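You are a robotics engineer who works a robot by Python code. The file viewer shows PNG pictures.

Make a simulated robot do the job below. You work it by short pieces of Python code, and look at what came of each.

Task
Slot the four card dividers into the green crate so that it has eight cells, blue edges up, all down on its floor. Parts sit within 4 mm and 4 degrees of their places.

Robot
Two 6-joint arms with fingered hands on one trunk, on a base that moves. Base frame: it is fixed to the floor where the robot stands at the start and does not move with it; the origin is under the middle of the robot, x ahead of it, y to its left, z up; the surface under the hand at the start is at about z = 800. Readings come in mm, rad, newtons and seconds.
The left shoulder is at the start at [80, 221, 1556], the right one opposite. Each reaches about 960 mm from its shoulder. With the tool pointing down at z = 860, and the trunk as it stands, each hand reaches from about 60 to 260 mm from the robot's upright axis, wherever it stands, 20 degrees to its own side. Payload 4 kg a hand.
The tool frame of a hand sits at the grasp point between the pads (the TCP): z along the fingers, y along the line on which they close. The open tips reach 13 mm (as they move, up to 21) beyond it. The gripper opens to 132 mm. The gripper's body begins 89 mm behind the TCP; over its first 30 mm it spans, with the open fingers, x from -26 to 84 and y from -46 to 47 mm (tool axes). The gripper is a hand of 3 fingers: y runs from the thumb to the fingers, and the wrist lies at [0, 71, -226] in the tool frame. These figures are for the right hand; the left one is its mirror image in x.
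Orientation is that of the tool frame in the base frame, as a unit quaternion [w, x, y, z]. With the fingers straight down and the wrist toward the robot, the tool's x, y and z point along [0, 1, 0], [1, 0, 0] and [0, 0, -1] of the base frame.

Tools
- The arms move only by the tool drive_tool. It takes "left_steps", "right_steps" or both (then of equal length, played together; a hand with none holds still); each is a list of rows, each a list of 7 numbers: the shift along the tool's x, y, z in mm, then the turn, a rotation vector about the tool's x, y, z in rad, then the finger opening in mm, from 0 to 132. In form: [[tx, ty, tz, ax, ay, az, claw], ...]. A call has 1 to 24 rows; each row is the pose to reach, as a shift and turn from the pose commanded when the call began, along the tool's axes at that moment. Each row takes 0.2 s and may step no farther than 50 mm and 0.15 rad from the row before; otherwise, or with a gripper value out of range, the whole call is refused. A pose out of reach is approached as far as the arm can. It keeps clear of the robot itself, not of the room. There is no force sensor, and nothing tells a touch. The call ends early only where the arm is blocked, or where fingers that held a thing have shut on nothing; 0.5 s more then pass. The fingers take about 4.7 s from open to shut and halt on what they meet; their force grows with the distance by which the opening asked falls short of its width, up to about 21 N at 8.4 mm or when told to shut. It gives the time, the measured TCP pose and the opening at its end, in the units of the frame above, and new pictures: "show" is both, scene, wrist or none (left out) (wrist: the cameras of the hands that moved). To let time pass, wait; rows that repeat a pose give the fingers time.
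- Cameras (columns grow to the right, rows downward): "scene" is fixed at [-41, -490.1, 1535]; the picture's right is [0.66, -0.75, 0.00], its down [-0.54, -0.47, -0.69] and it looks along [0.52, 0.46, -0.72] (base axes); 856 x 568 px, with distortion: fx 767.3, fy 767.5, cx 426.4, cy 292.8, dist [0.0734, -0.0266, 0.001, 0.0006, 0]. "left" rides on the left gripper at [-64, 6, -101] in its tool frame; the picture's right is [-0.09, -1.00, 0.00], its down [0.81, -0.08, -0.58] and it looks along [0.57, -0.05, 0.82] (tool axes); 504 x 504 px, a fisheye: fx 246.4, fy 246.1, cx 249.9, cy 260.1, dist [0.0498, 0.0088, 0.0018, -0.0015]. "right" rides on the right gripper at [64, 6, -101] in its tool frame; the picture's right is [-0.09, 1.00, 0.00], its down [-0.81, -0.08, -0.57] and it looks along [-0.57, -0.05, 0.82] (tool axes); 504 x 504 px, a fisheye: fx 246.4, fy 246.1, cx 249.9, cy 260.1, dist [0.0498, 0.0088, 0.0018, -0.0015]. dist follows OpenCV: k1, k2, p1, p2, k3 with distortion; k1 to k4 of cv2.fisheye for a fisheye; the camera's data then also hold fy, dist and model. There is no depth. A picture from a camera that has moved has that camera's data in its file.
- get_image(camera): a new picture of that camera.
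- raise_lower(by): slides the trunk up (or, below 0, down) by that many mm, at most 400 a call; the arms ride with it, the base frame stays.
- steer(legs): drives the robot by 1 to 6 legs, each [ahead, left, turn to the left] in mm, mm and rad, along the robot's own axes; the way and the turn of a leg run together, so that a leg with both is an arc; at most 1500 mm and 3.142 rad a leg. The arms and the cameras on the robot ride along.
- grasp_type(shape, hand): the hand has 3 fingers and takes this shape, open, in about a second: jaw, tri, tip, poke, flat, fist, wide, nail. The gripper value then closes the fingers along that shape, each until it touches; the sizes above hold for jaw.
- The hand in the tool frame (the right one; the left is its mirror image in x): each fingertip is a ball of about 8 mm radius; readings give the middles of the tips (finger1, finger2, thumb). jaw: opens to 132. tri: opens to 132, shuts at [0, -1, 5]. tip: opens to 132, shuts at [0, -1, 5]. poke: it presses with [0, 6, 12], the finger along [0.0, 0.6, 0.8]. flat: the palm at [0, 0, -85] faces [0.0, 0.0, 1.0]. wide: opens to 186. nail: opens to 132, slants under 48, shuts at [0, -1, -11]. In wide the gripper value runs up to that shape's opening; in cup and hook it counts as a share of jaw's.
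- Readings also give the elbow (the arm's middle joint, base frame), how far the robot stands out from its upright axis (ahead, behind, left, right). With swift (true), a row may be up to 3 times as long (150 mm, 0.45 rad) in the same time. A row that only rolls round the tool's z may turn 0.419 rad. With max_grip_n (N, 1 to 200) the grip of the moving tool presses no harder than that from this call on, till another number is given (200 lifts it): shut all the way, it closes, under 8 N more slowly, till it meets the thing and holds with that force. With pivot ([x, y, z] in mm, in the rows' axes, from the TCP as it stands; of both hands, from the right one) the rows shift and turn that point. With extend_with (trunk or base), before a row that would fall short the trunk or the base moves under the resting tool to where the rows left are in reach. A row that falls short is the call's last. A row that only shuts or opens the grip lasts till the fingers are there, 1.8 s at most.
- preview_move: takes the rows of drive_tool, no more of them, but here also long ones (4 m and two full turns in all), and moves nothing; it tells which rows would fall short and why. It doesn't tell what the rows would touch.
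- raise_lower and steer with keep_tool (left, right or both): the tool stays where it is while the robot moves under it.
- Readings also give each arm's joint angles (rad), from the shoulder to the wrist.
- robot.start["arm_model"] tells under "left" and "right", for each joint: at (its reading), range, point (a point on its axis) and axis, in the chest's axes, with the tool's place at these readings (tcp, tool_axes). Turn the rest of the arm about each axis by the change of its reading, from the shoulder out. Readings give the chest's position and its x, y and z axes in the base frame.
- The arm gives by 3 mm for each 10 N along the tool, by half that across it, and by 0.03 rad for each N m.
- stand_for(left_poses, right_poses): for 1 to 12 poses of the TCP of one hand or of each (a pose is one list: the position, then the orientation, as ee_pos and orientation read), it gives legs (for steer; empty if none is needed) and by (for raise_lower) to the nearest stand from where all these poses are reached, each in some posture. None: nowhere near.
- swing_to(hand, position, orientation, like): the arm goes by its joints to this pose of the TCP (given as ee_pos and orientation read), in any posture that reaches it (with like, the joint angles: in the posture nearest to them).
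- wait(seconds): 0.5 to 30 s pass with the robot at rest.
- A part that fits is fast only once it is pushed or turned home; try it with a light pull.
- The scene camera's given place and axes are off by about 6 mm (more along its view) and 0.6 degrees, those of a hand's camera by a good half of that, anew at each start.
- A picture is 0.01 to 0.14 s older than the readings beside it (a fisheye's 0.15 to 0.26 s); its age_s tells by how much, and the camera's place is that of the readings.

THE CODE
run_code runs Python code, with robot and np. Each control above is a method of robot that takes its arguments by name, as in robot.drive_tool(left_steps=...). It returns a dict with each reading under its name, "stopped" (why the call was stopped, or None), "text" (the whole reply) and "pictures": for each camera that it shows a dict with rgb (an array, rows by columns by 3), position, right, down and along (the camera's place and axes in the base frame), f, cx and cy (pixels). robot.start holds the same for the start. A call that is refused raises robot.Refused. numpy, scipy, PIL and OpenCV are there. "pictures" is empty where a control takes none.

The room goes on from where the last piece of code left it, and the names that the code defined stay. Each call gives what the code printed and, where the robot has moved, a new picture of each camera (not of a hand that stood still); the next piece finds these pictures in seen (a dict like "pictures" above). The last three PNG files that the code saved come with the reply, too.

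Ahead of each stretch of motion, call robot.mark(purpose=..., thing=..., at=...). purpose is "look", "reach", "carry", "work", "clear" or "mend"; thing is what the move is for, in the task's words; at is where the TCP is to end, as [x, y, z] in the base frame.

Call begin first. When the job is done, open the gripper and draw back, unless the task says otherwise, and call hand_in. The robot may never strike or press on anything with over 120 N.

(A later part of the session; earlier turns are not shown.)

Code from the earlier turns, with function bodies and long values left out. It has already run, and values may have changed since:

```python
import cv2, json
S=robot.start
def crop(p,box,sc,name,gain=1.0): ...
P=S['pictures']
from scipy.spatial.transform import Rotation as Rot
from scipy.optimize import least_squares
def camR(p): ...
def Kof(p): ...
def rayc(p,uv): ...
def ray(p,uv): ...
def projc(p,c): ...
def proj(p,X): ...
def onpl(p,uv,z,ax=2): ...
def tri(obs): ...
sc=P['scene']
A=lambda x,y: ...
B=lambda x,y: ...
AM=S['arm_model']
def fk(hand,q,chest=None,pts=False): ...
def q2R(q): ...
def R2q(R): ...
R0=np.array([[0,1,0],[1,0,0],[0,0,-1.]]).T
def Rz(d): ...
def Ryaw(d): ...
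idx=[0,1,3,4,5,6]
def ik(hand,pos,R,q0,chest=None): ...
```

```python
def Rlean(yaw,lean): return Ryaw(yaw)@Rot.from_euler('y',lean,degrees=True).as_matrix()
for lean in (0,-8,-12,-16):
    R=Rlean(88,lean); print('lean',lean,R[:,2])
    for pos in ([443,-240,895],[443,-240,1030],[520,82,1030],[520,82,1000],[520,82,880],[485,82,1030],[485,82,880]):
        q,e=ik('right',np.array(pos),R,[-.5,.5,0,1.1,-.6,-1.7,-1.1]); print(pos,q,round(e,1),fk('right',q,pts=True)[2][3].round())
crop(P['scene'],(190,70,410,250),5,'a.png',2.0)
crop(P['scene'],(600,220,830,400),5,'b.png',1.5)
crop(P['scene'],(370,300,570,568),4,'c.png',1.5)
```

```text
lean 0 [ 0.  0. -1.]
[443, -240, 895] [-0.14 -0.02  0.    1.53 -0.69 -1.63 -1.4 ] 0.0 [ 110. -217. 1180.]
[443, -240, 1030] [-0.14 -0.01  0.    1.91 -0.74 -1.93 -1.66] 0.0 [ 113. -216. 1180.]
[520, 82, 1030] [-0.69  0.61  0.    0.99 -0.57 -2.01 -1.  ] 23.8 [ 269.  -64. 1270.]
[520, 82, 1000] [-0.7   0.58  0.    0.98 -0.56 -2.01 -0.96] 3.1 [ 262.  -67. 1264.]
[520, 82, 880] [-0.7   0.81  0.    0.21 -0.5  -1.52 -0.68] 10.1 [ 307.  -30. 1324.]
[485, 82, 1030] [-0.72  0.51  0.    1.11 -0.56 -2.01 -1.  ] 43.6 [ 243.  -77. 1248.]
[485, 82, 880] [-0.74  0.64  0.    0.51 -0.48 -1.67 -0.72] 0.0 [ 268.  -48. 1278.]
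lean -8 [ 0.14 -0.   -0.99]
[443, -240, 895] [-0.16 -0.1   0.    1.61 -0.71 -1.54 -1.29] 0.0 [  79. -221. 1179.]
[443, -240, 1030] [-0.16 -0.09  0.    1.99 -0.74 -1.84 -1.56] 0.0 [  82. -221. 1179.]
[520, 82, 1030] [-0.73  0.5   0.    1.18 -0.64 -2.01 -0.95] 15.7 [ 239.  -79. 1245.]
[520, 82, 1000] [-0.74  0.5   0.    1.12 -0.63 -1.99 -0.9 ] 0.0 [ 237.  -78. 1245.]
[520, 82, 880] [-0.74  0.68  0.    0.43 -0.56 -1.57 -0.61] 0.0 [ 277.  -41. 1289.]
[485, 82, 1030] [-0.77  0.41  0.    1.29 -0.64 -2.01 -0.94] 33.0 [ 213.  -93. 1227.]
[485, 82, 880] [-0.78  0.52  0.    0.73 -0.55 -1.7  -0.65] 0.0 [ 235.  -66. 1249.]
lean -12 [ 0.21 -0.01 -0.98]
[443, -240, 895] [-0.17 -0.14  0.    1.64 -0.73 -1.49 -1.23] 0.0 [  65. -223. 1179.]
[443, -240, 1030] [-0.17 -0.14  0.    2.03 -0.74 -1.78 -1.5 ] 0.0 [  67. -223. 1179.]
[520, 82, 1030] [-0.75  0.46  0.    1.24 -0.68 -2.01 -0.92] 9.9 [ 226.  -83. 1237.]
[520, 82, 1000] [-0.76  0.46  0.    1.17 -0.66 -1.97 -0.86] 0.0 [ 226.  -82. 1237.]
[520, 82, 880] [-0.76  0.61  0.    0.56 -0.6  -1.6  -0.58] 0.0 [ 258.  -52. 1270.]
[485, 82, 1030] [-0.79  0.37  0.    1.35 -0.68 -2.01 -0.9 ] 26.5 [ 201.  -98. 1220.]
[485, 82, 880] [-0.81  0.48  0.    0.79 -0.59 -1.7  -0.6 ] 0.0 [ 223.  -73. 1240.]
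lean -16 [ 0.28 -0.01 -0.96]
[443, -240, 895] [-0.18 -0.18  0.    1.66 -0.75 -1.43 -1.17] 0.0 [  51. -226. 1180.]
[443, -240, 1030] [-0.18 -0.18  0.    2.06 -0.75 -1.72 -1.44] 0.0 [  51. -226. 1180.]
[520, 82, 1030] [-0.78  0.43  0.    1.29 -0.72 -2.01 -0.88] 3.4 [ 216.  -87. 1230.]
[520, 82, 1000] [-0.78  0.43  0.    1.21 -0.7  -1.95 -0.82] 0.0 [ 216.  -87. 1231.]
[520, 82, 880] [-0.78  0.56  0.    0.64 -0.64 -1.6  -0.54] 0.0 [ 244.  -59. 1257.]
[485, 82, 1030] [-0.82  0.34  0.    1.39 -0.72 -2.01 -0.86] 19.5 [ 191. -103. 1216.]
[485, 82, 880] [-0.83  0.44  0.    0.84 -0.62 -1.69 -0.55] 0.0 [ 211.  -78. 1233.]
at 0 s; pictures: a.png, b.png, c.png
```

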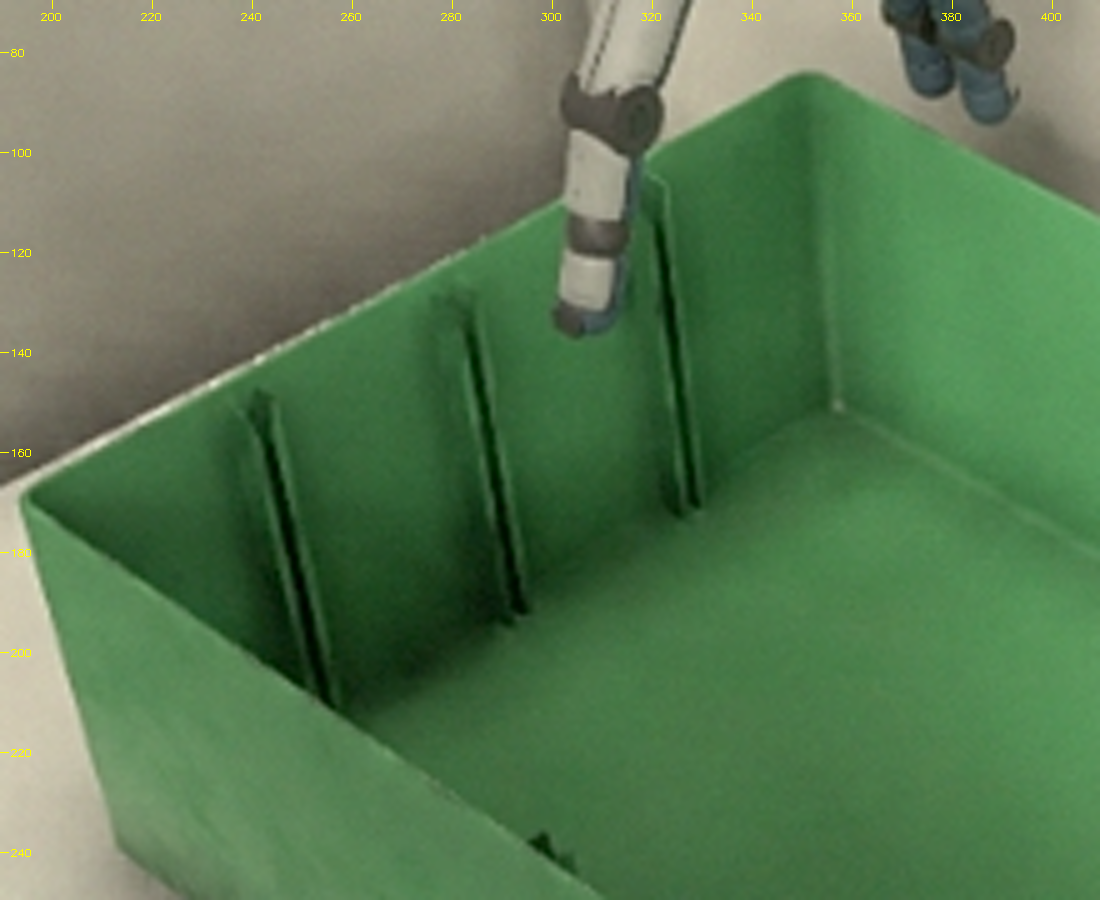

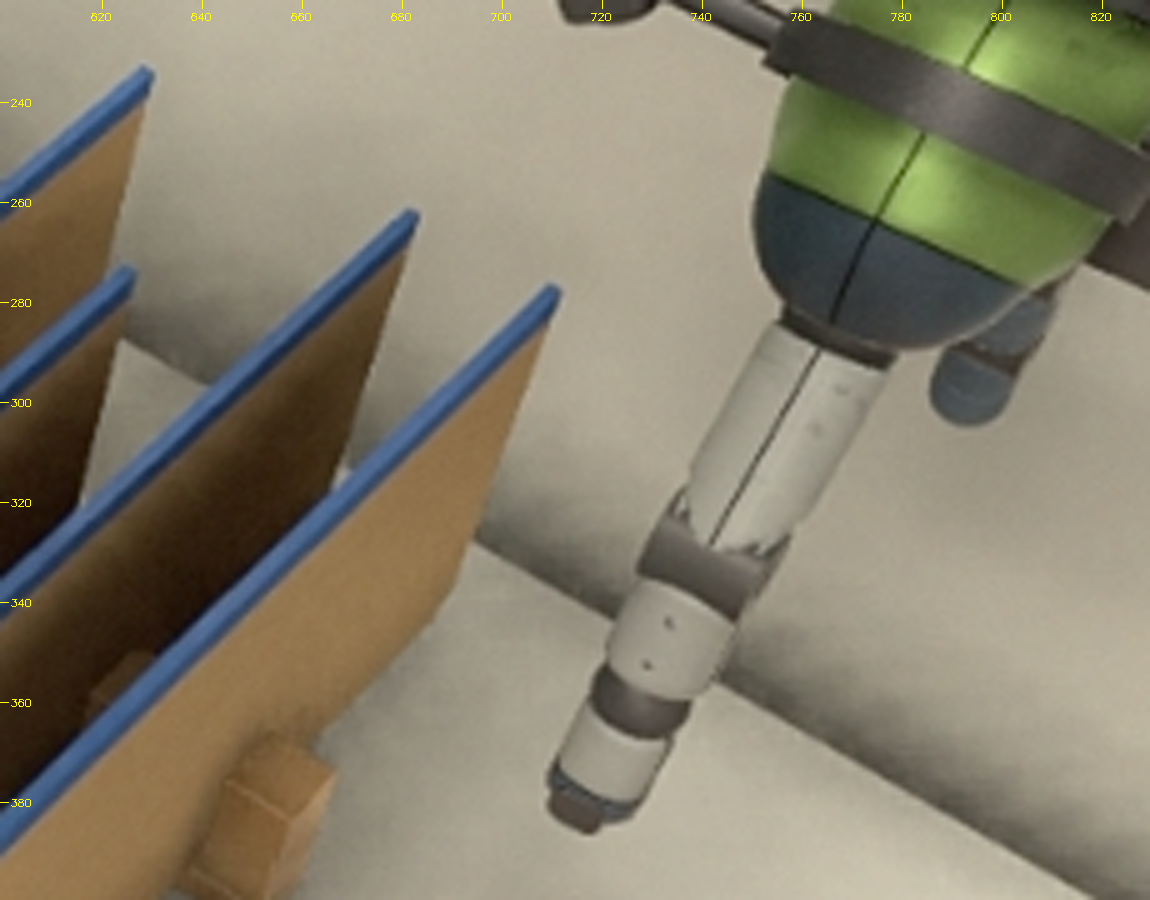

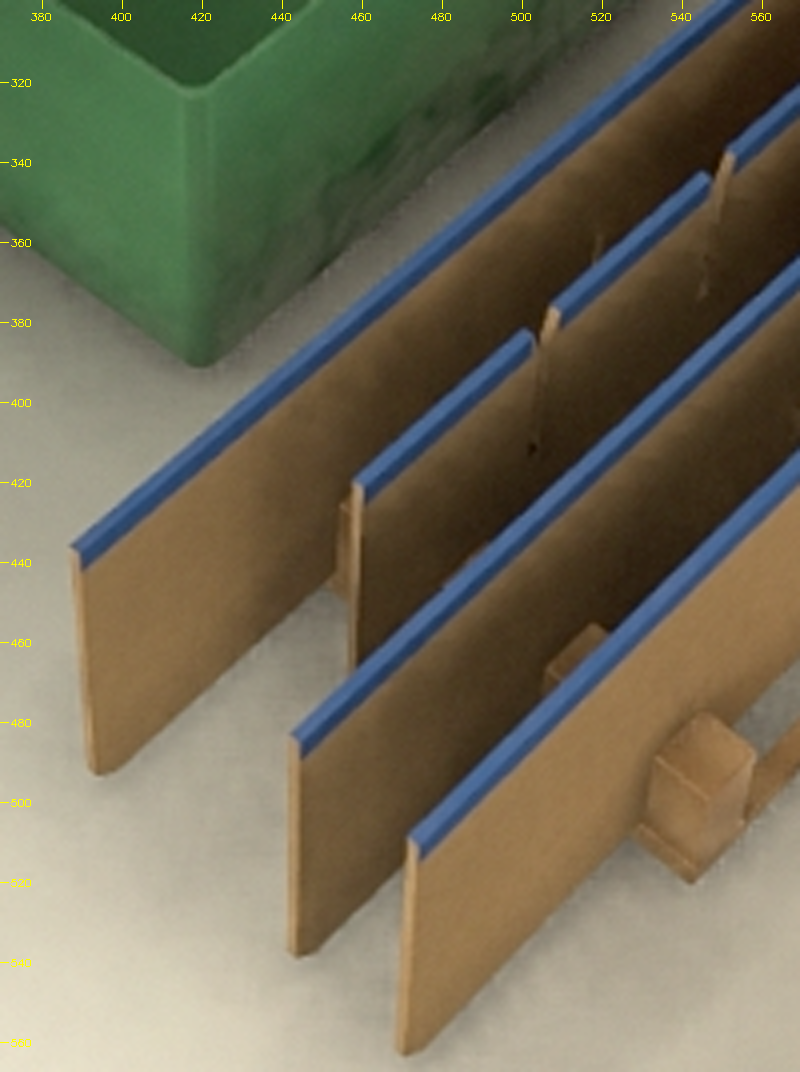

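```python
from scipy.interpolate import CubicSpline, BSpline
CMD={h:[np.array(S[h+'_ee_pos'],float),q2R(S[h+'_orientation'])] for h in ('left','right')}
OPEN={'left':132.,'right':132.}
LAST=S
IM=[]
def addim(r,cam,tag,p=None):
    p=dict(r['pictures'][cam] if p is None else p); p['cam']=cam; p['tag']=tag
    p['rd']={k:v for k,v in r.items() if k not in('pictures','text','arm_model')}
    IM.append(p); return len(IM)-1
for c in ('scene','left','right'): addim(S,c,'start')
def rows_for(h,poses):
    p0,R=CMD[h]
    return [[*map(float,R.T@(np.array(p)-p0)),*map(float,Rot.from_matrix(R.T@Rr).as_rotvec()),float(o)] for p,Rr,o in poses]
def yaw_of(R): return np.degrees(np.arctan2(R[1,1],R[0,1]))
def state(r,h):
    R=q2R(r[h+'_orientation'])
    print(h,'t',r['time'],'pos',r[h+'_ee_pos'],'yaw %.2f'%yaw_of(R),'z-axis',np.round(R[:,2]*1000,1),'open',r[h+'_opening'],'tips',r[h+'_fingertips'],'\n   q',r[h+'_joint angles'],'chest',r['chest position'],'base',r['robot x, y, heading'],'stopped',r['stopped'])
    print('   meas-cmd',np.array(r[h+'_ee_pos'])-CMD[h][0],np.degrees(Rot.from_matrix(R@CMD[h][1].T).as_rotvec()))
def go(tag,cams=None,**kw):
    global LAST
    hs={h:kw.pop(h) for h in ('left','right') if h in kw}
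    r=robot.drive_tool(**{h+'_steps':rows_for(h,ps) for h,ps in hs.items()},**kw)
    for h,ps in hs.items():
        CMD[h]=[np.array(ps[-1][0],float),ps[-1][1]]; OPEN[h]=ps[-1][2]
        state(r,h)
    LAST=r
    if r['stopped']: print(r['text'])
    for c in (['scene']+list(hs) if cams is None else cams):
        g=robot.get_image(camera=c); print('img',c,addim(r,c,tag,g['pictures'][c]),end='; ')
    print()
    return r
def bez(ctrl,n,k=None,ease=True):
    # smooth curve (clamped B-spline) through control rows [x,y,z,yaw,...], eased along its length
    ctrl=np.array(ctrl,float); m=len(ctrl); k=min(2,m-1) if k is None else k
    t=np.r_[[0]*k,np.linspace(0,1,m-k+1),[1]*k]; sp=BSpline(t,ctrl,k)
    u=np.linspace(0,1,400); X=sp(u); w=np.ones(ctrl.shape[1]); w[3:]=5.0
    d=np.r_[0,np.cumsum(np.linalg.norm(np.diff(X,axis=0)*w,axis=1))]
    v=np.minimum(np.minimum(np.arange(n)+.7,n-np.arange(n)-.3),2.5) if ease else np.ones(n)
    s=np.cumsum(v)/v.sum()
    return sp(np.interp(s*d[-1],d,u))
def poses(W,o,Rx=None):
    o=np.broadcast_to(o,(len(W),))
    return [(w[:3],Ryaw(w[3]) if Rx is None else Ryaw(w[3])@Rx,float(oo)) for w,oo in zip(W,o)]
def check(h,ps,verbose=True):
    q=np.array(LAST[h+'_joint angles']); pp,Rp=CMD[h]
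    for p,R,o in ps:
        q,e=ik(h,np.array(p),R,q,LAST['chest position'])
        if verbose or e>.5: print(np.round(p,1),round(yaw_of(R),1),'step %.1f %.3f'%(np.linalg.norm(p-pp),Rot.from_matrix(Rp.T@R).magnitude()),q,round(e,1))
        pp,Rp=p,R
p0=CMD['left'][0]
ps1=poses(bez([[*p0,0],[575,110,955,30],[535,-15,990,58]],12),24)
ps2=poses(bez([[535,-15,990,58],[485,-200,1010,85],[473,-242,958,87]],10),24)
check('left',ps1+ps2)
print(robot.preview_move(left_steps=rows_for('left',ps1+ps2))['text'])
print(robot.preview_move(left_steps=rows_for('left',ps1[1::2]+ps2[1::2]+poses(np.array([[473,-242,895,87],[473,-242,960,87],[473,-242,1035,87],[550,80,1035,88],[550,80,880,88]]),24)))['text'])
```

```text
[599.1 214.2 941.8] 1.7 step 6.6 0.030 [-0.01  0.7   0.    0.61  0.03 -2.01  0.04] 0.3
[595.4 198.7 943.9] 5.9 step 16.1 0.072 [-0.03  0.69  0.    0.62  0.09 -2.01  0.14] 3.8
[589.8 175.7 947.4] 11.9 step 23.9 0.106 [-0.05  0.67  0.    0.65  0.18 -2.01  0.28] 8.0
[583.8 152.5 951.4] 17.9 step 24.3 0.105 [-0.08  0.64  0.    0.72  0.28 -2.01  0.43] 10.6
[577.6 129.  955.7] 23.9 step 24.6 0.104 [-0.11  0.59  0.    0.82  0.37 -2.01  0.59] 10.5
[571.1 105.4 960.5] 29.7 step 25.0 0.103 [-0.15  0.54  0.    0.93  0.46 -2.01  0.75] 6.5
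[564.4  81.5 965.6] 35.6 step 25.4 0.102 [-0.18  0.49  0.    1.04  0.53 -2.    0.91] 0.0
[557.3  57.4 971.2] 41.3 step 25.7 0.100 [-0.22  0.46  0.    1.1   0.59 -1.96  1.05] 0.0
[550.   33.1 977.2] 47.0 step 26.0 0.099 [-0.26  0.44  0.    1.16  0.64 -1.9   1.2 ] 0.0
[542.5   8.7 983.5] 52.7 step 26.4 0.098 [-0.3   0.41  0.    1.21  0.68 -1.84  1.33] 0.0
[537.2  -8.1 988.1] 56.4 step 18.1 0.066 [-0.33  0.4   0.    1.25  0.69 -1.79  1.42] 0.0
[535. -15. 990.] 58.0 step 7.5 0.027 [-0.34  0.39  0.    1.26  0.7  -1.78  1.46] 0.0
[532.9 -22.9 990.8] 59.2 step 8.3 0.020 [-0.36  0.39  0.    1.27  0.7  -1.76  1.49] 0.0
[527.6 -42.3 992.6] 62.0 step 20.1 0.049 [-0.4   0.39  0.    1.28  0.7  -1.71  1.56] 0.0
[519.9 -70.9 994.6] 66.1 step 29.7 0.071 [-0.45  0.39  0.    1.29  0.7  -1.63  1.66] 0.0
[512.1 -99.7 995.5] 70.1 step 29.9 0.071 [-0.51  0.39  0.    1.28  0.69 -1.55  1.76] 0.0
[ 504.2 -128.7  995.1] 74.1 step 30.1 0.069 [-0.57  0.4   0.    1.27  0.67 -1.46  1.85] 0.0
[ 496.2 -158.   992.8] 77.9 step 30.4 0.068 [-0.62  0.42  0.    1.24  0.64 -1.38  1.95] 0.0
[ 488.2 -187.4  987.6] 81.6 step 31.0 0.064 [-0.68  0.44  0.    1.18  0.62 -1.28  2.03] 0.0
[ 480.1 -216.7  977.4] 84.9 step 32.0 0.057 [-0.73  0.48  0.    1.1   0.59 -1.18  2.1 ] 0.0
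[ 474.9 -235.3  965. ] 86.6 step 23.0 0.029 [-0.77  0.51  0.    1.01  0.58 -1.1   2.12] 0.0
[ 473. -242.  958.] 87.0 step 9.9 0.007 [-0.78  0.52  0.    0.97  0.58 -1.06  2.12] 0.0
left hand would fall short: row 2, 3, 4, 5, 6, 7, 8, 9, 10, 11, 12, 13, 14 (row 2: joint 5 at its end (1 is at the shoulder); short by 17.0 mm and 0.07 rad; another posture of the arm reaches the last pose; with extend_with the robot looks for a place from which the rows are in reach)
left fingertips at the last pose, as now bent (base frame): [[488.0, -168.0, 954.0], [464.0, -167.0, 954.0], [468.0, -317.0, 955.0]]
left hand would fall short: row 1, 2, 3, 4, 5, 6, 7, 8 (row 1: joint 5 at its end (1 is at the shoulder); short by 19.0 mm and 0.087 rad; another posture of the arm reaches the last pose; with extend_with the robot looks for a place from which the rows are in reach)
left fingertips at the last pose, as now bent (base frame): [[564.0, 154.0, 876.0], [540.0, 155.0, 876.0], [546.0, 5.0, 877.0]]
at 0 s; pictures: scene
```

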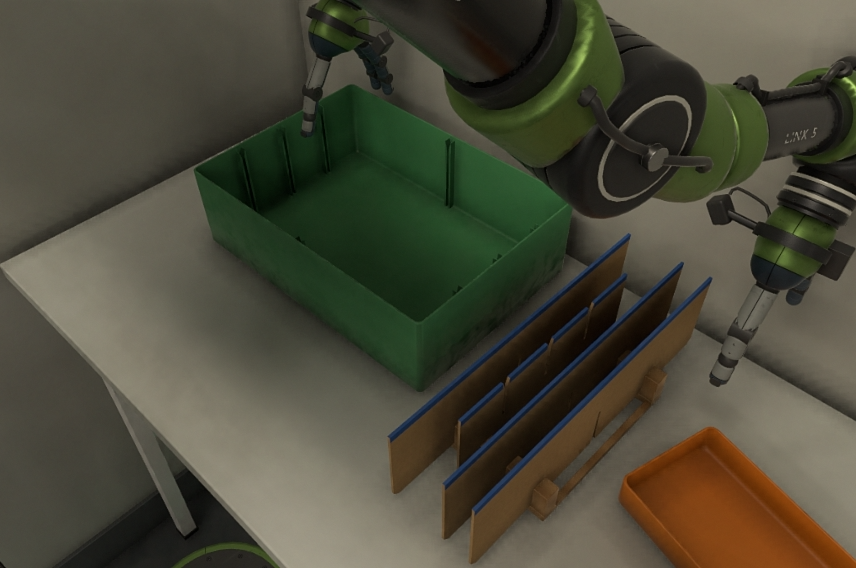

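```python
def Rtx(d): return Rot.from_euler('x',d,degrees=True).as_matrix()
def poses(W,o,Rx=None):
    o=np.broadcast_to(o,(len(W),)); out=[]
    for w,oo in zip(np.array(W,float),o):
        R=Ryaw(w[3])
        if len(w)>4: R=R@Rtx(w[4])
        if len(w)>5: R=R@Rot.from_euler('y',w[5],degrees=True).as_matrix()
        out.append((w[:3],R,float(oo)))
    return out
ps1=poses(bez([[*p0,0,0],[580,110,960,30,-16],[535,-15,985,60,0]],12),24)
ps2=poses(bez([[535,-15,985,60],[485,-200,1000,85],[473,-242,958,87]],10),24)
check('left',ps1)
print(robot.preview_move(left_steps=rows_for('left',ps1+ps2))['text'])
print(robot.preview_move(left_steps=rows_for('left',ps1[1::2]+ps2[1::2]+poses(np.array([[473,-242,895,87],[473,-242,960,87],[473,-242,1035,87],[550,80,1035,88],[550,80,880,88]]),24)))['text'])
```

```text
[599.4 214.4 942.1] 1.7 step 6.3 0.034 [-0.01  0.68  0.    0.64  0.03 -2.01  0.04] 1.3
[596.4 199.2 944.7] 5.7 step 15.7 0.079 [-0.03  0.64  0.    0.72  0.09 -2.01  0.14] 6.1
[591.5 176.3 948.7] 11.8 step 23.8 0.114 [-0.06  0.57  0.    0.85  0.17 -2.01  0.3 ] 9.2
[586.  152.8 953. ] 18.0 step 24.5 0.112 [-0.1   0.51  0.    0.98  0.25 -2.01  0.46] 7.7
[579.9 128.7 957.4] 24.3 step 25.2 0.110 [-0.14  0.46  0.    1.08  0.32 -2.01  0.63] 2.3
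[573.4 104.4 961.9] 30.5 step 25.6 0.109 [-0.18  0.44  0.    1.14  0.39 -1.99  0.8 ] 0.0
[566.3  80.  966.5] 36.7 step 25.9 0.108 [-0.22  0.42  0.    1.17  0.45 -1.95  0.95] 0.0
[558.8  55.6 971.1] 42.8 step 25.9 0.108 [-0.26  0.41  0.    1.2   0.51 -1.91  1.1 ] 0.0
[551.   31.4 975.8] 48.7 step 25.8 0.108 [-0.29  0.41  0.    1.22  0.58 -1.86  1.24] 0.0
[542.9   7.5 980.5] 54.6 step 25.6 0.109 [-0.32  0.4   0.    1.24  0.64 -1.8   1.37] 0.0
[537.3  -8.5 983.7] 58.4 step 17.2 0.075 [-0.34  0.39  0.    1.25  0.68 -1.76  1.45] 0.0
[535. -15. 985.] 60.0 step 7.1 0.031 [-0.34  0.39  0.    1.26  0.7  -1.75  1.48] 0.0
left hand would fall short: row 1, 2, 3, 4, 5, 6, 7, 8, 9, 10, 11, 12, 13 (row 1: joint 5 at its end (1 is at the shoulder); short by 4.0 mm and 0.017 rad; another posture of the arm reaches the last pose; with extend_with the robot looks for a place from which the rows are in reach)
left fingertips at the last pose, as now bent (base frame): [[488.0, -168.0, 954.0], [464.0, -167.0, 954.0], [468.0, -317.0, 955.0]]
left hand would fall short: row 1, 2, 3, 4, 5, 6, 7, 8 (row 1: joint 5 at its end (1 is at the shoulder); short by 20.0 mm and 0.105 rad; another posture of the arm reaches the last pose; with extend_with the robot looks for a place from which the rows are in reach)
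left fingertips at the last pose, as now bent (base frame): [[564.0, 154.0, 876.0], [540.0, 155.0, 876.0], [546.0, 5.0, 877.0]]
at 0 s; pictures: scene
```

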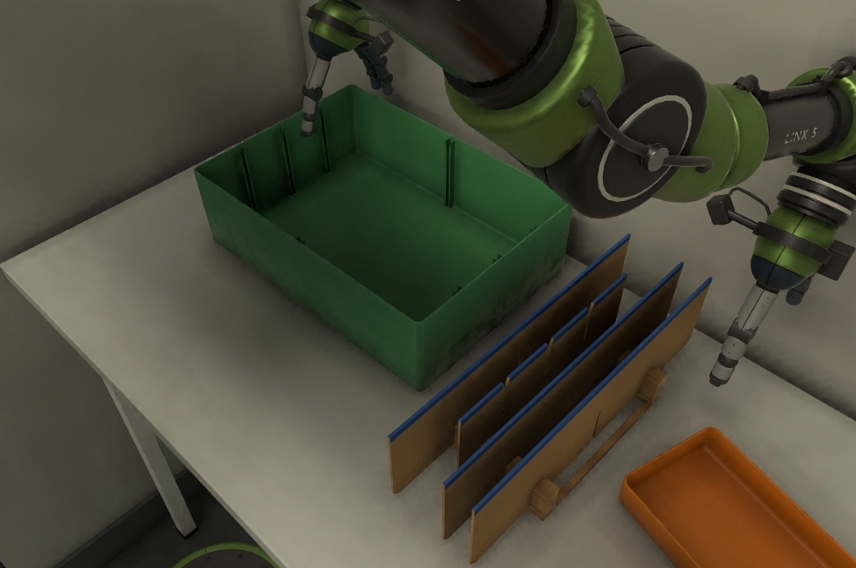

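```python
def ease(n):
    v=np.minimum(np.minimum(np.arange(n)+.7,n-np.arange(n)-.3),2.5); return np.cumsum(v)/v.sum()
def jpath(h,pos,R,n,o,qg=None):
    qa=np.array(LAST[h+'_joint angles']); ch=LAST['chest position']
    qb,e=ik(h,np.array(pos,float),R,qa if qg is None else qg,ch)
    pa,Ra=fk(h,qa,ch); dp=CMD[h][0]-pa; dr=Rot.from_matrix(CMD[h][1]@Ra.T).as_rotvec()
    out=[]
    for s in ease(n):
        p,Rr=fk(h,qa+(qb-qa)*s,ch); out.append((p+dp*(1-s),Rot.from_rotvec(dr*(1-s)).as_matrix()@Rot.from_matrix(Rr).as_matrix(),o))
    out[-1]=(np.array(pos,float),R,o)
    return out
full=jpath('left',[473,-242,958],Ryaw(87),20,24,[-0.78,.52,0,.97,.58,-1.06,2.12])
check('left',full)
print([np.round(f[1][:,2],2) for f in full[::3]])
print(robot.preview_move(left_steps=rows_for('left',full))['text'])
for pos,y in (([535,-15,985],60),([550,80,1035],88),([520,80,1035],88),([490,80,1035],88),([560,80,960],45)):
    print(pos,y,ik('left',np.array(pos),Ryaw(y),[-.3,.4,0,1.2,.7,-1.7,1.5])[0],robot.preview_move(left_steps=rows_for('left',full[1::2]+poses([[*pos,y]],24)))['text'].split('\n')[0])
```

```text
[604.1 215.  940. ] 0.9 step 6.6 0.026 [-0.01  0.71  0.    0.59  0.01 -1.98  0.03] 0.0
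[612.1 201.3 938. ] 3.1 step 16.0 0.064 [-0.04  0.7   0.    0.61  0.03 -1.95  0.11] 0.0
[622.2 180.2 935.9] 6.6 step 23.5 0.093 [-0.09  0.69  0.    0.63  0.06 -1.9   0.23] 0.0
[630.4 158.1 934.8] 10.4 step 23.5 0.092 [-0.13  0.68  0.    0.65  0.1  -1.84  0.35] 0.0
[636.3 135.2 934.4] 14.6 step 23.7 0.092 [-0.17  0.66  0.    0.68  0.13 -1.79  0.47] 0.0
[640.  111.4 934.7] 19.1 step 24.0 0.092 [-0.22  0.65  0.    0.7   0.16 -1.74  0.58] 0.0
[641.2  86.9 935.3] 24.0 step 24.5 0.092 [-0.26  0.64  0.    0.72  0.19 -1.69  0.7 ] 0.0
[639.9  61.8 936.1] 29.3 step 25.2 0.092 [-0.3   0.63  0.    0.74  0.23 -1.64  0.82] 0.0
[636.2  36.1 937.1] 34.9 step 26.0 0.093 [-0.35  0.62  0.    0.76  0.26 -1.59  0.94] 0.0
[630.    9.8 938.2] 40.6 step 27.0 0.094 [-0.39  0.61  0.    0.79  0.29 -1.53  1.06] 0.0
[621.3 -16.9 939.3] 46.4 step 28.2 0.095 [-0.43  0.6   0.    0.81  0.33 -1.48  1.17] 0.0
[610.3 -44.2 940.4] 52.2 step 29.4 0.096 [-0.48  0.59  0.    0.83  0.36 -1.43  1.29] 0.0
[596.9 -71.9 941.6] 57.8 step 30.8 0.098 [-0.52  0.58  0.    0.85  0.39 -1.38  1.41] 0.0
[581.2 -99.9 943. ] 63.2 step 32.2 0.100 [-0.56  0.57  0.    0.87  0.42 -1.32  1.53] 0.0
[ 563.3 -128.3  944.7] 68.4 step 33.6 0.102 [-0.61  0.56  0.    0.89  0.46 -1.27  1.65] 0.0
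[ 543.3 -157.   946.9] 73.3 step 35.0 0.104 [-0.65  0.55  0.    0.91  0.49 -1.22  1.77] 0.0
[ 521.4 -185.7  949.7] 78.0 step 36.3 0.107 [-0.69  0.54  0.    0.93  0.52 -1.16  1.89] 0.0
[ 497.5 -214.5  953.4] 82.6 step 37.6 0.109 [-0.74  0.53  0.    0.95  0.55 -1.11  2.  ] 0.0
[ 480.3 -234.   956.6] 85.7 step 26.2 0.076 [-0.77  0.53  0.    0.96  0.57 -1.07  2.09] 0.0
[ 473. -242.  958.] 87.0 step 10.9 0.032 [-0.78  0.52  0.    0.97  0.58 -1.06  2.12] 0.0
[array([ 0.01,  0.01, -1.  ]), array([ 0.16,  0.11, -0.98]), array([ 0.26,  0.19, -0.95]), array([ 0.29,  0.22, -0.93]), array([ 0.25,  0.21, -0.94]), array([ 0.15,  0.14, -0.98]), array([ 0.02,  0.02, -1.  ])]
every row is in reach
left fingertips at the last pose, as now bent (base frame): [[488.0, -168.0, 954.0], [464.0, -167.0, 954.0], [468.0, -317.0, 955.0]]
[535, -15, 985] 60 [-0.34  0.39  0.    1.26  0.7  -1.75  1.48] every row is in reach
[550, 80, 1035] 88 [-0.15  0.27  0.    1.57  0.7  -1.71  1.83] every row is in reach
[520, 80, 1035] 88 [-0.16  0.2   0.    1.68  0.7  -1.72  1.86] every row is in reach
[490, 80, 1035] 88 [-0.17  0.12  0.    1.78  0.7  -1.73  1.88] every row is in reach
[560, 80, 960] 45 [-0.17  0.45  0.    1.09  0.59 -1.92  1.05] every row is in reach
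at 0 s; pictures: scene
```

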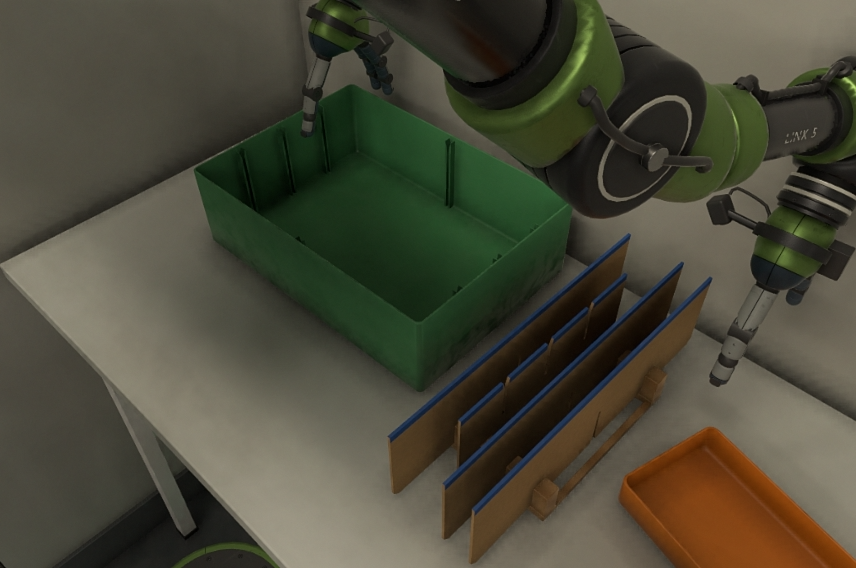

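```python
ps1=jpath('left',[535,-15,980],Ryaw(60),11,24,[-.3,.4,0,1.2,.7,-1.7,1.5])
oo=np.linspace(132,70,12)[1:]
ps1=[(p,R,o) for (p,R,_),o in zip(ps1,oo)]
for p,R,o in ps1: print(p,p+R@[0,o/2+16,13],p+R@[0,-o/2-16,13])
t=robot.preview_move(left_steps=rows_for('left',ps1))['text']; print(t)
if t.startswith('every') and max((p+R@[0,84,13])[0] for p,R,o in ps1)<700:
    robot.mark(purpose='reach',thing='short card divider',at=[473,-242,900])
    r=go('mid1',left=ps1)
```

```text
[603.27 213.95 940.47] [682.6  216.45 928.71] [524.33 211.68 926.23]
[608.56 197.78 939.82] [685.1  206.13 931.25] [533.46 190.15 922.44]
[613.17 173.33 940.35] [685.83 189.94 935.49] [543.14 158.05 919.38]
[613.84 148.12 942.37] [681.5  172.35 939.87] [549.59 125.69 919.14]
[610.47 122.18 945.63] [672.24 153.19 944.09] [552.47  93.26 921.54]
[603.02  95.54 950.03] [658.26 132.29 948.05] [551.54  60.97 926.37]
[591.56  68.25 955.53] [639.83 109.53 951.9 ] [546.62  29.   933.47]
[576.14  40.41 962.27] [617.22  84.88 956.  ] [537.61  -2.45 942.72]
[556.91  12.2  970.46] [590.75  58.46 960.9 ] [524.48 -33.15 954.08]
[541.73  -7.07 977.03] [570.21  38.86 965.02] [513.69 -52.72 963.04]
[535. -15. 980.] [560.5   29.17 967.  ] [509.5  -59.17 967.  ]
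every row is in reach
left fingertips at the last pose, as now bent (base frame): [[581.0, 43.0, 976.0], [560.0, 55.0, 976.0], [496.0, -80.0, 977.0]]
left t 3.6 pos [534.7, -14.9, 980.8] yaw 59.98 z-axis [    1.9    -0.5 -1000. ] open 69.8 tips [[-12.1, 43.0, 4.3], [11.6, 43.3, 5.1], [-0.6, -43.5, 4.4]] 
   q [-0.344, 0.372, 0.0, 1.276, 0.696, -1.742, 1.478] chest [4.7, -0.4, 1554.7] base [0.5, 1.9, 0.0] stopped None
   meas-cmd [-0.3  0.1  0.8] [-0.03 -0.11 -0.02]
img scene 3; img left 4;
at 4 s; pictures: scene, left
```

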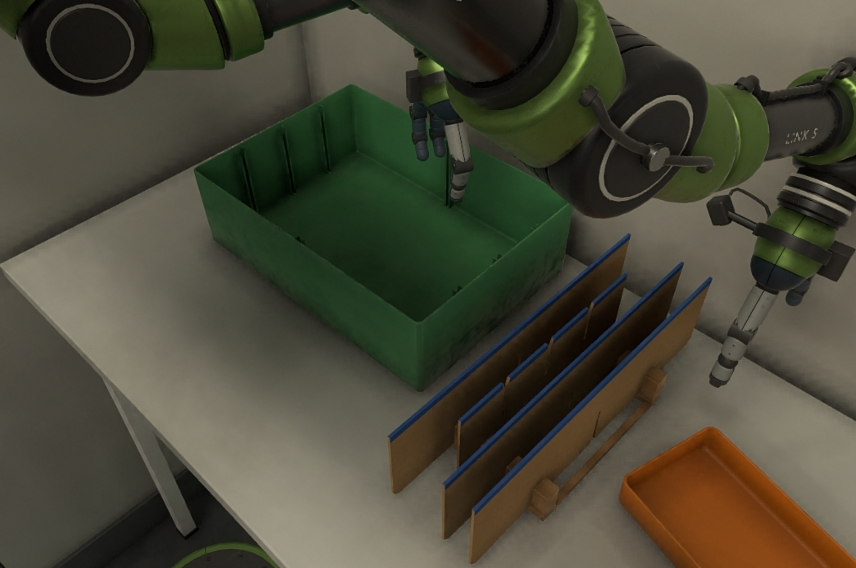

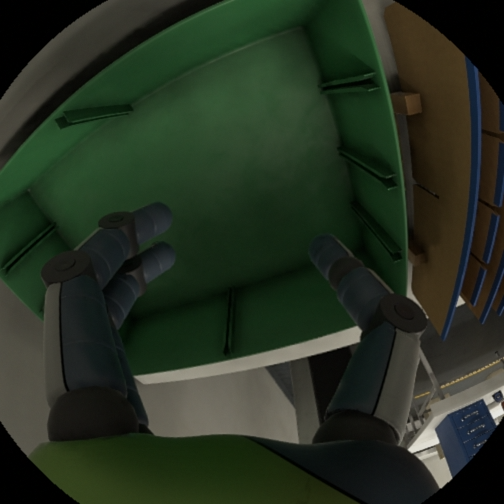

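```python
crop(IM[4],(290,0,504,280),5,'a.png',2.5)
crop(IM[4],(0,80,160,290),6,'b.png',2.5)
crop(IM[4],(110,240,504,400),4,'c.png',2.5)
print({a:b for a,b in IM[4].items() if a not in('rgb','rd')})
```

```text
{'position': array([ 593.6,  -41.5, 1082.2]), 'right': array([-0.42, -0.91, -0.  ]), 'down': array([-0.74,  0.34,  0.57]), 'along': array([-0.52,  0.24, -0.82]), 'f': 246.4, 'cx': 249.9, 'cy': 260.1, 'fy': 246.1, 'dist': array([ 0.05,  0.01,  0.  , -0.  ]), 'model': 'fisheye', 'age_s': 0.158, 'cam': 'left', 'tag': 'mid1'}
at 4 s; pictures: a.png, b.png, c.png
```

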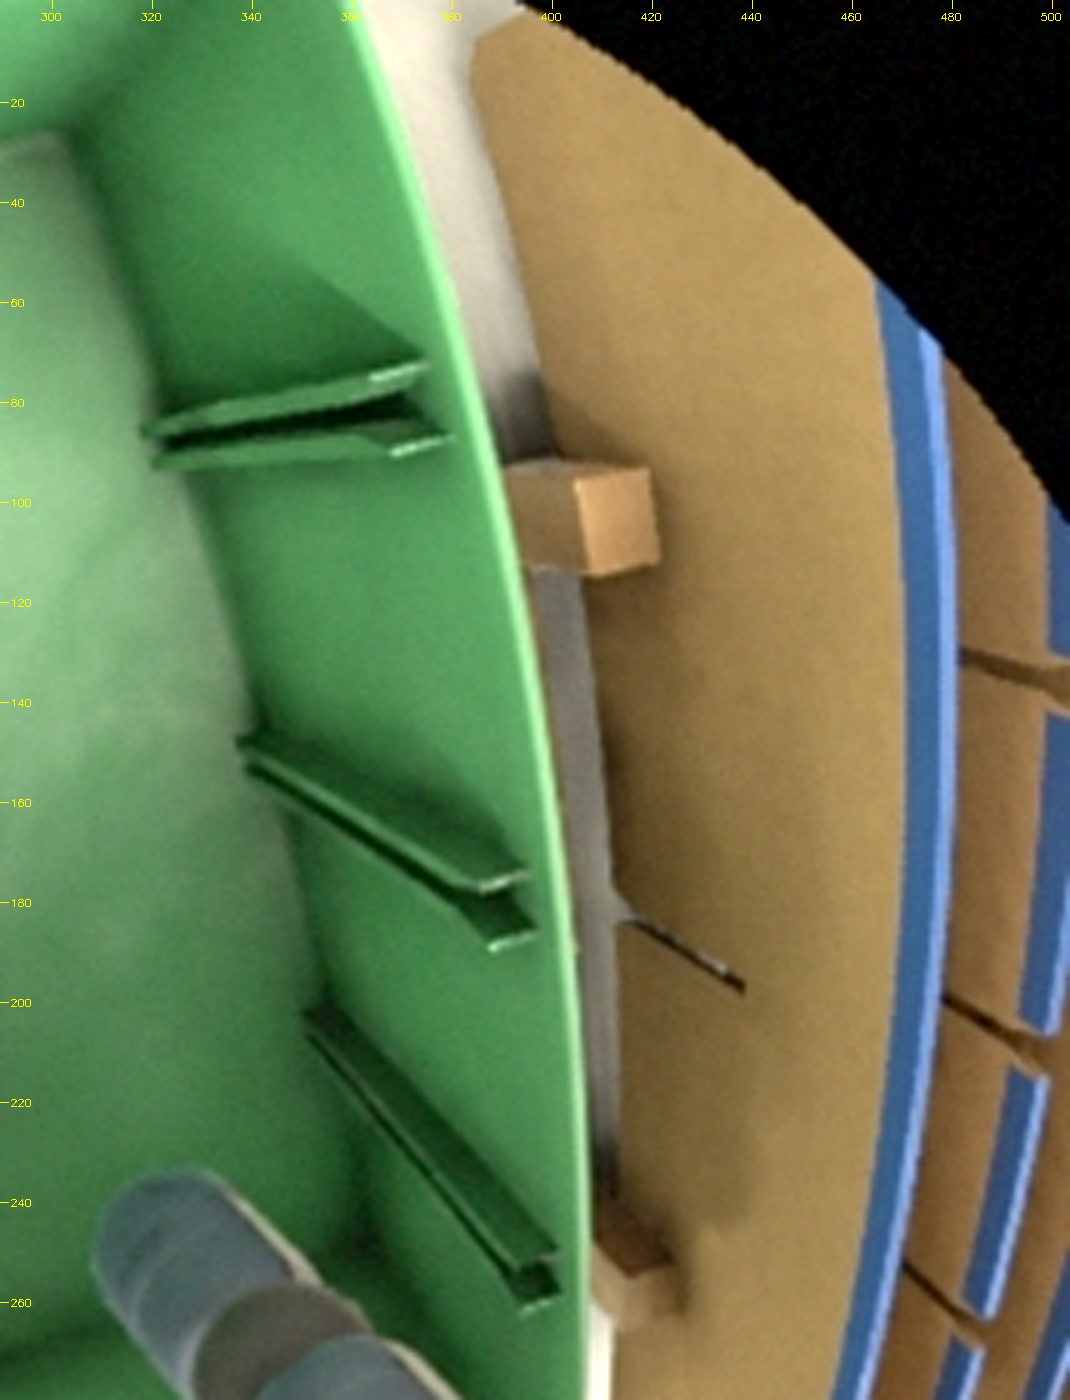

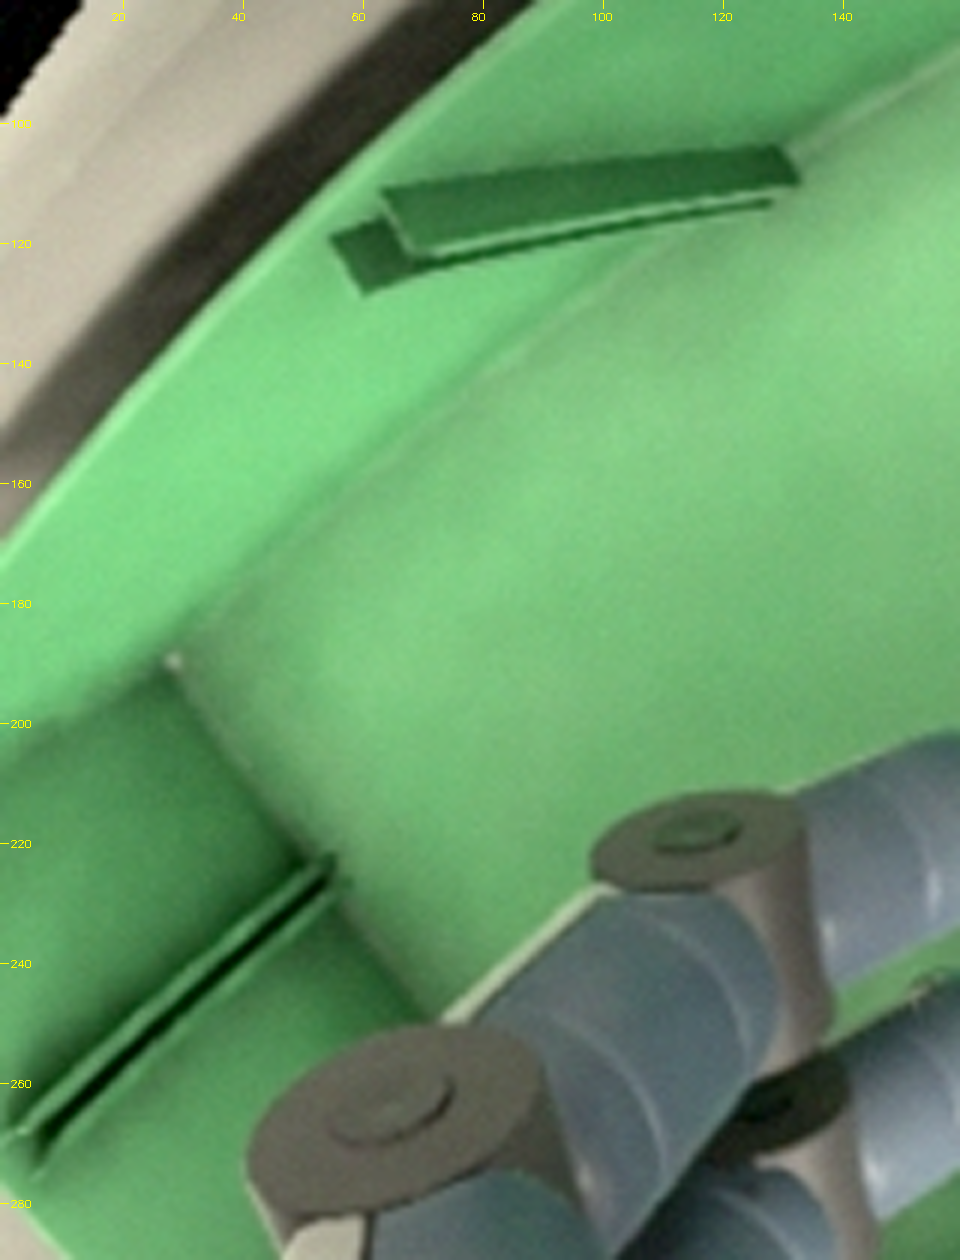

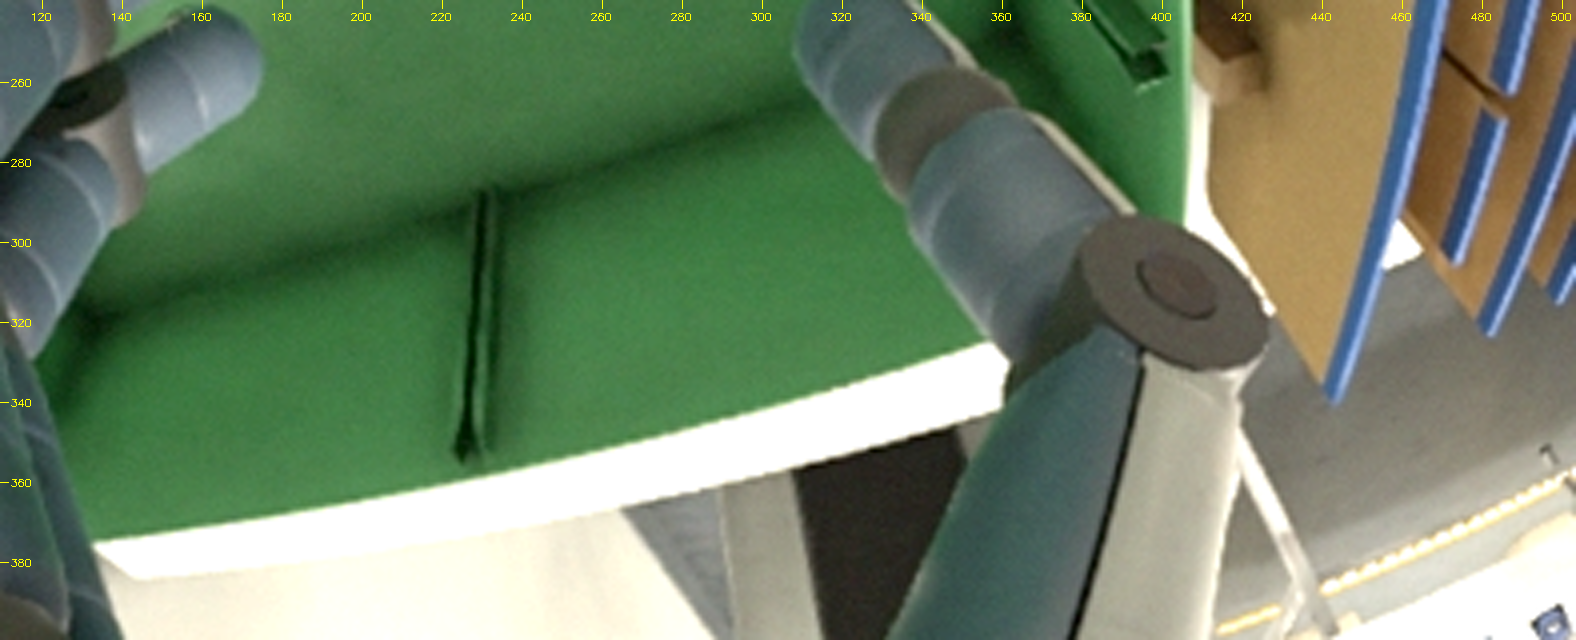

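```python
PAR={} # name -> [value, prior mean, prior sigma]
def par(n,v,s): PAR[n]=[float(v),float(v),float(s)]
for c,sp,sr in (('scene',5,.5),('left',2.5,.3),('right',2.5,.3)):
    for i in range(3): par(f'{c}_t{i}',0,sp*(1.5 if i==2 else 1)); par(f'{c}_r{i}',0,sr)
    par(c+'_f',0,.002)
for n,v,s in [('cx',517,50),('cy',80,50),('cyaw',-2,5),('a',141,20),('b',203,20),('t',2.5,1),('zt',795,20),('zf',798,20),('zr',912,20),('s',70,10),('d',8,3),('zc',905,20),('wt',5,3),('wb',3.3,2),
              ('ryaw',-3,3),('zk',914,20),('hl',200,10),('hs',139,10),('h',107,10),('th',3.5,1),('band',8,4),('sw',4,3)]: par(n,v,s)
for k,(x,y) in zip('ABCD',[(444,-206),(442,-241),(440,-277),(438,-313)]): par(k+'x',x,30);par(k+'y',y,30);par(k+'w',0,.2)
def Z(o,sc_): return lambda x,y:(o[0]+x/sc_-.5,o[1]+y/sc_-.5)
def CR(V,u,v,z,i=None):
    e=IM[i].get('ep','') if i is not None else ''
    a=np.radians(V['cyaw'+e]);c,s=np.cos(a),np.sin(a);return np.array([V['cx'+e]+c*u-s*v,V['cy'+e]+s*u+c*v,z])
def rib(w,k,side,wh):
    def f(V,i):
        off=side*(V['wt'] if wh[0]=='t' else V['wb']); z=V['zc'] if wh[0]=='t' else V['zf']; d=V['d'] if wh[1]=='t' else 0
        if w in 'RL': return CR(V,k*V['s']+off,(V['b']-d)*(1 if w=='L' else -1),z,i)
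        return CR(V,(V['a']-d)*(1 if w=='F' else -1),off,z,i)
    return f
def CD(V,k,u,v,dz):
    a=np.radians(V['ryaw']+V[k+'w']);c,s=np.cos(a),np.sin(a);return np.array([V[k+'x']+c*u-s*v,V[k+'y']+s*u+c*v,V['zk']-dz])
HL=lambda V,k:V['hs'] if k=='B' else V['hl']
def cend(k,e): return lambda V,i:CD(V,k,e*HL(V,k),0,0)
def campose(V,i):
    p=IM[i];c=p['cam']
    if '_R' not in p: p['_R']=camR(p)
    R=p['_R']; t=np.array([V[f'{c}_t{j}'] for j in range(3)]); r=np.array([V[f'{c}_r{j}'] for j in range(3)])
    if f'i{i}_t0' in V: t=t+[V[f'i{i}_t{j}'] for j in range(3)]; r=r+[V[f'i{i}_r{j}'] for j in range(3)]
    return p['position']+R@t,R@cv2.Rodrigues(np.radians(r))[0]
def cam(i,V=None):
    V=VAL() if V is None else V
    o,R=campose(V,i);p=dict(IM[i]);k=1+V[p['cam']+'_f'];p.update(position=o,right=R[:,0],down=R[:,1],along=R[:,2],f=p['f']*k,fy=p['fy']*k);return p
VAL=lambda:{n:v[0] for n,v in PAR.items()}
PT=[];LN={}
def pt(i,f,uv,s=.6,name=''): PT.append((i,f,np.array(uv,float),s,name))
def imgpar(i):
    if IM[i]['cam']!='scene' and f'i{i}_t0' not in PAR:
        for j in range(3): par(f'i{i}_t{j}',0,.4);par(f'i{i}_r{j}',0,.08)
def resid(V,split=False):
    C={};out=[]
    for i,f,uv,s,name in PT:
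        if i not in C: C[i]=campose(V,i)
        o,R=C[i];p=IM[i];c0=np.array([p['cx'],p['cy']])
        out.append(((projc(p,((f(V,i)-o)@R)[None])[0]-c0)*(1+V[p['cam']+'_f'])+c0-uv)/s)
    for (i,name),(f,uv,tt,nn,s) in LN.items():
        if i not in C: C[i]=campose(V,i)
        o,R=C[i];p=IM[i];c0=np.array([p['cx'],p['cy']]);X0,X1=f(V,i)
        q=(projc(p,(X0+tt[:,None]*(X1-X0)-o)@R)-c0)*(1+V[p['cam']+'_f'])+c0
        out.append(((q-uv)*nn).sum(1)/s)
    return out if split else np.concatenate(out)
def fit(show=None,free=None):
    global SD
    for i in set([o[0] for o in PT]+[k[0] for k in LN]): imgpar(i)
    N=[n for n in PAR if free is None or free(n)];mu=np.array([PAR[n][1] for n in N]);sg=np.array([PAR[n][2] for n in N]);V0=VAL()
    def f(x):
        V=dict(V0);V.update(zip(N,mu+x*sg));r=resid(V)
        return np.r_[r/np.sqrt(np.sqrt(1+(r/2)**2)),x]
    r=least_squares(f,(np.array([PAR[n][0] for n in N])-mu)/sg,method='lm',diff_step=None,xtol=1e-6,ftol=1e-6) if False else None
    x=(np.array([PAR[n][0] for n in N])-mu)/sg
    for it in range(12):
        r0=f(x);J=np.array([(f(x+1e-4*e)-r0)/1e-4 for e in np.eye(len(x))]).T
        dx=-np.linalg.solve(J.T@J,J.T@r0);a=1
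        while a>.05 and (f(x+a*dx)**2).sum()>(r0**2).sum(): a/=2
        x=x+a*dx
        if (r0**2).sum()-(f(x)**2).sum()<.02: break
    SD=dict(zip(N,np.sqrt(np.diag(np.linalg.inv(J.T@J)))*sg))
    for n,v in zip(N,mu+x*sg): PAR[n][0]=float(v)
    print('cost',round((f(x)**2).sum(),1),'n',len(r0)-len(x),'it',it)
    print('  '.join('%s=%.2f(%.2f)'%(n,PAR[n][0]*(1000 if n.endswith('_f') else 1),SD[n]) for n in N if (show(n) if show else not n.startswith('i'))))
def report(th=1.2,imgs=None):
    R=resid(VAL(),True)
    for j,(o,r) in enumerate(zip(PT,R)):
        if np.linalg.norm(r*o[3])>th and (imgs is None or o[0] in imgs): print('pt',j,o[0],o[4],r*o[3])
    for (k,o),r in zip(LN.items(),R[len(PT):]):
        if imgs is None or k[0] in imgs: print(k,len(r),'mean %.2f sd %.2f'%((r*o[4]).mean(),(r*o[4]).std()),end=' | ')
    print()
def ribs(i,z,L,s=.6):
    for w,k,side,wh,x,y in L: pt(i,rib(w,k,side,wh),z(x,y),s if wh[0]=='t' else 1.0,f'{w}{k}{side:+d}{wh}')
ribs(4,Z((290,0),5),[('R',1,1,'tw',424,366),('R',1,1,'tt',371,378),('R',1,-1,'tw',445,440),('R',1,-1,'tt',391,452),('R',1,1,'bt',143,430),('R',1,-1,'bt',152,462),('R',0,1,'tw',524,875),('R',0,1,'tt',479,885),('R',0,-1,'tw',535,938),('R',0,-1,'tt',490,948),('R',0,1,'bt',237,742),('R',-1,1,'tw',556,1256),('R',-1,1,'tt',518,1264),('R',-1,-1,'tw',558,1298),('R',-1,-1,'tt',521,1309)])
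ribs(4,Z((0,80),6),[('F',0,-1,'tw',381,189),('F',0,-1,'tt',412,250),('F',0,1,'tw',329,236),('F',0,1,'tt',362,295),('F',0,-1,'bt',798,188)])
ribs(4,Z((110,240),4),[('N',0,1,'tw',462,464),('N',0,-1,'tw',491,455),('N',0,1,'bt',478,192),('N',0,-1,'bt',494,187)],1.)
ribs(1,Z((130,190),4),[('L',1,1,'tw',442,436),('L',1,1,'tt',444,405),('L',1,-1,'tw',498,439),('L',1,-1,'tt',503,410),('L',1,1,'bt',459,104),('L',1,-1,'bt',486,107),('L',0,1,'tw',829,463),('L',0,1,'tt',843,433),('L',0,-1,'tw',876,468),('L',0,-1,'tt',890,436),('L',0,1,'bt',719,139),('L',0,-1,'bt',744,141),('L',-1,-1,'tt',1177,447),('L',-1,1,'bt',946,172),('L',-1,-1,'bt',968,174)])
ribs(1,Z((0,0),2),[('N',0,-1,'bt',936,168),('N',0,1,'bt',935,184),('F',0,1,'bt',405,28)])
ribs(0,Z((420,120),6),[('F',0,1,'tw',178,110),('F',0,1,'tt',152,128),('F',0,-1,'tw',209,127),('F',0,-1,'tt',184,143),('F',0,1,'bt',156,517),('F',0,-1,'bt',180,529),('R',-1,-1,'tt',199,1022),('R',-1,1,'tt',231,992),('R',0,-1,'tt',441,831),('R',0,1,'tt',470,803),('R',1,-1,'tt',668,646),('R',1,1,'tt',695,622)])
ribs(0,Z((190,70),5),[('N',0,1,'tt',543,832),('N',0,-1,'tt',573,853),('L',1,1,'tt',666,185),('L',1,-1,'bt',684,518),('L',1,1,'bt',700,509),('L',0,-1,'bt',508,626),('L',0,1,'bt',525,614)])
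z=Z((600,220),5)
for k,xy in zip('ABCD',[(149,68),(131,268),(414,212),(556,287)]): pt(0,cend(k,1),z(*xy),.6,k+'+')
z=Z((370,300),4)
for k,xy in zip('ABCD',[(76,549),(358,483),(294,736),(413,840)]): pt(0,cend(k,-1),z(*xy),.6,k+'-')
z=Z((110,240),4)
for k,xy in zip('ABCD',[(1338,403),(1458,265),(1492,336),(1561,303)]): pt(4,cend(k,-1),z(*xy),.7,k+'-')
fit();report()
```

```text
cost 48.6 n 146 it 10
scene_t0=-0.08(3.44)  scene_r0=0.29(0.12)  scene_t1=-1.41(3.25)  scene_r1=-0.08(0.16)  scene_t2=-2.04(5.88)  scene_r2=0.56(0.19)  scene_f=0.22(0.00)  left_t0=3.10(1.20)  left_r0=-0.32(0.13)  left_t1=-0.96(1.76)  left_r1=0.36(0.17)  left_t2=0.61(2.49)  left_r2=0.24(0.17)  left_f=0.68(0.00)  right_t0=0.00(2.50)  right_r0=0.00(0.30)  right_t1=0.00(2.50)  right_r1=0.00(0.30)  right_t2=0.00(3.75)  right_r2=0.00(0.30)  right_f=0.00(0.00)  cx=515.24(1.50)  cy=76.47(1.14)  cyaw=-1.92(0.20)  a=141.57(0.87)  b=201.37(1.18)  t=2.50(1.00)  zt=795.00(20.00)  zf=803.70(3.38)  zr=912.00(20.00)  s=71.88(0.48)  d=7.75(0.21)  zc=918.78(3.01)  wt=4.94(0.10)  wb=3.66(0.30)  ryaw=-3.51(0.24)  zk=920.05(3.13)  hl=200.29(1.31)  hs=140.10(1.04)  h=107.00(10.00)  th=3.50(1.00)  band=8.00(4.00)  sw=4.00(3.00)  Ax=441.94(2.26)  Ay=-204.48(1.97)  Aw=0.04(0.14)  Bx=439.59(2.31)  By=-240.07(2.11)  Bw=-0.00(0.15)  Cx=437.45(2.40)  Cy=-275.71(2.26)  Cw=-0.03(0.14)  Dx=435.11(2.47)  Dy=-311.57(2.42)  Dw=-0.02(0.14)
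pt 40 1 N0+1bt [-1.05 -2.82]
at 4 s; pictures: none, as the robot has not moved
```

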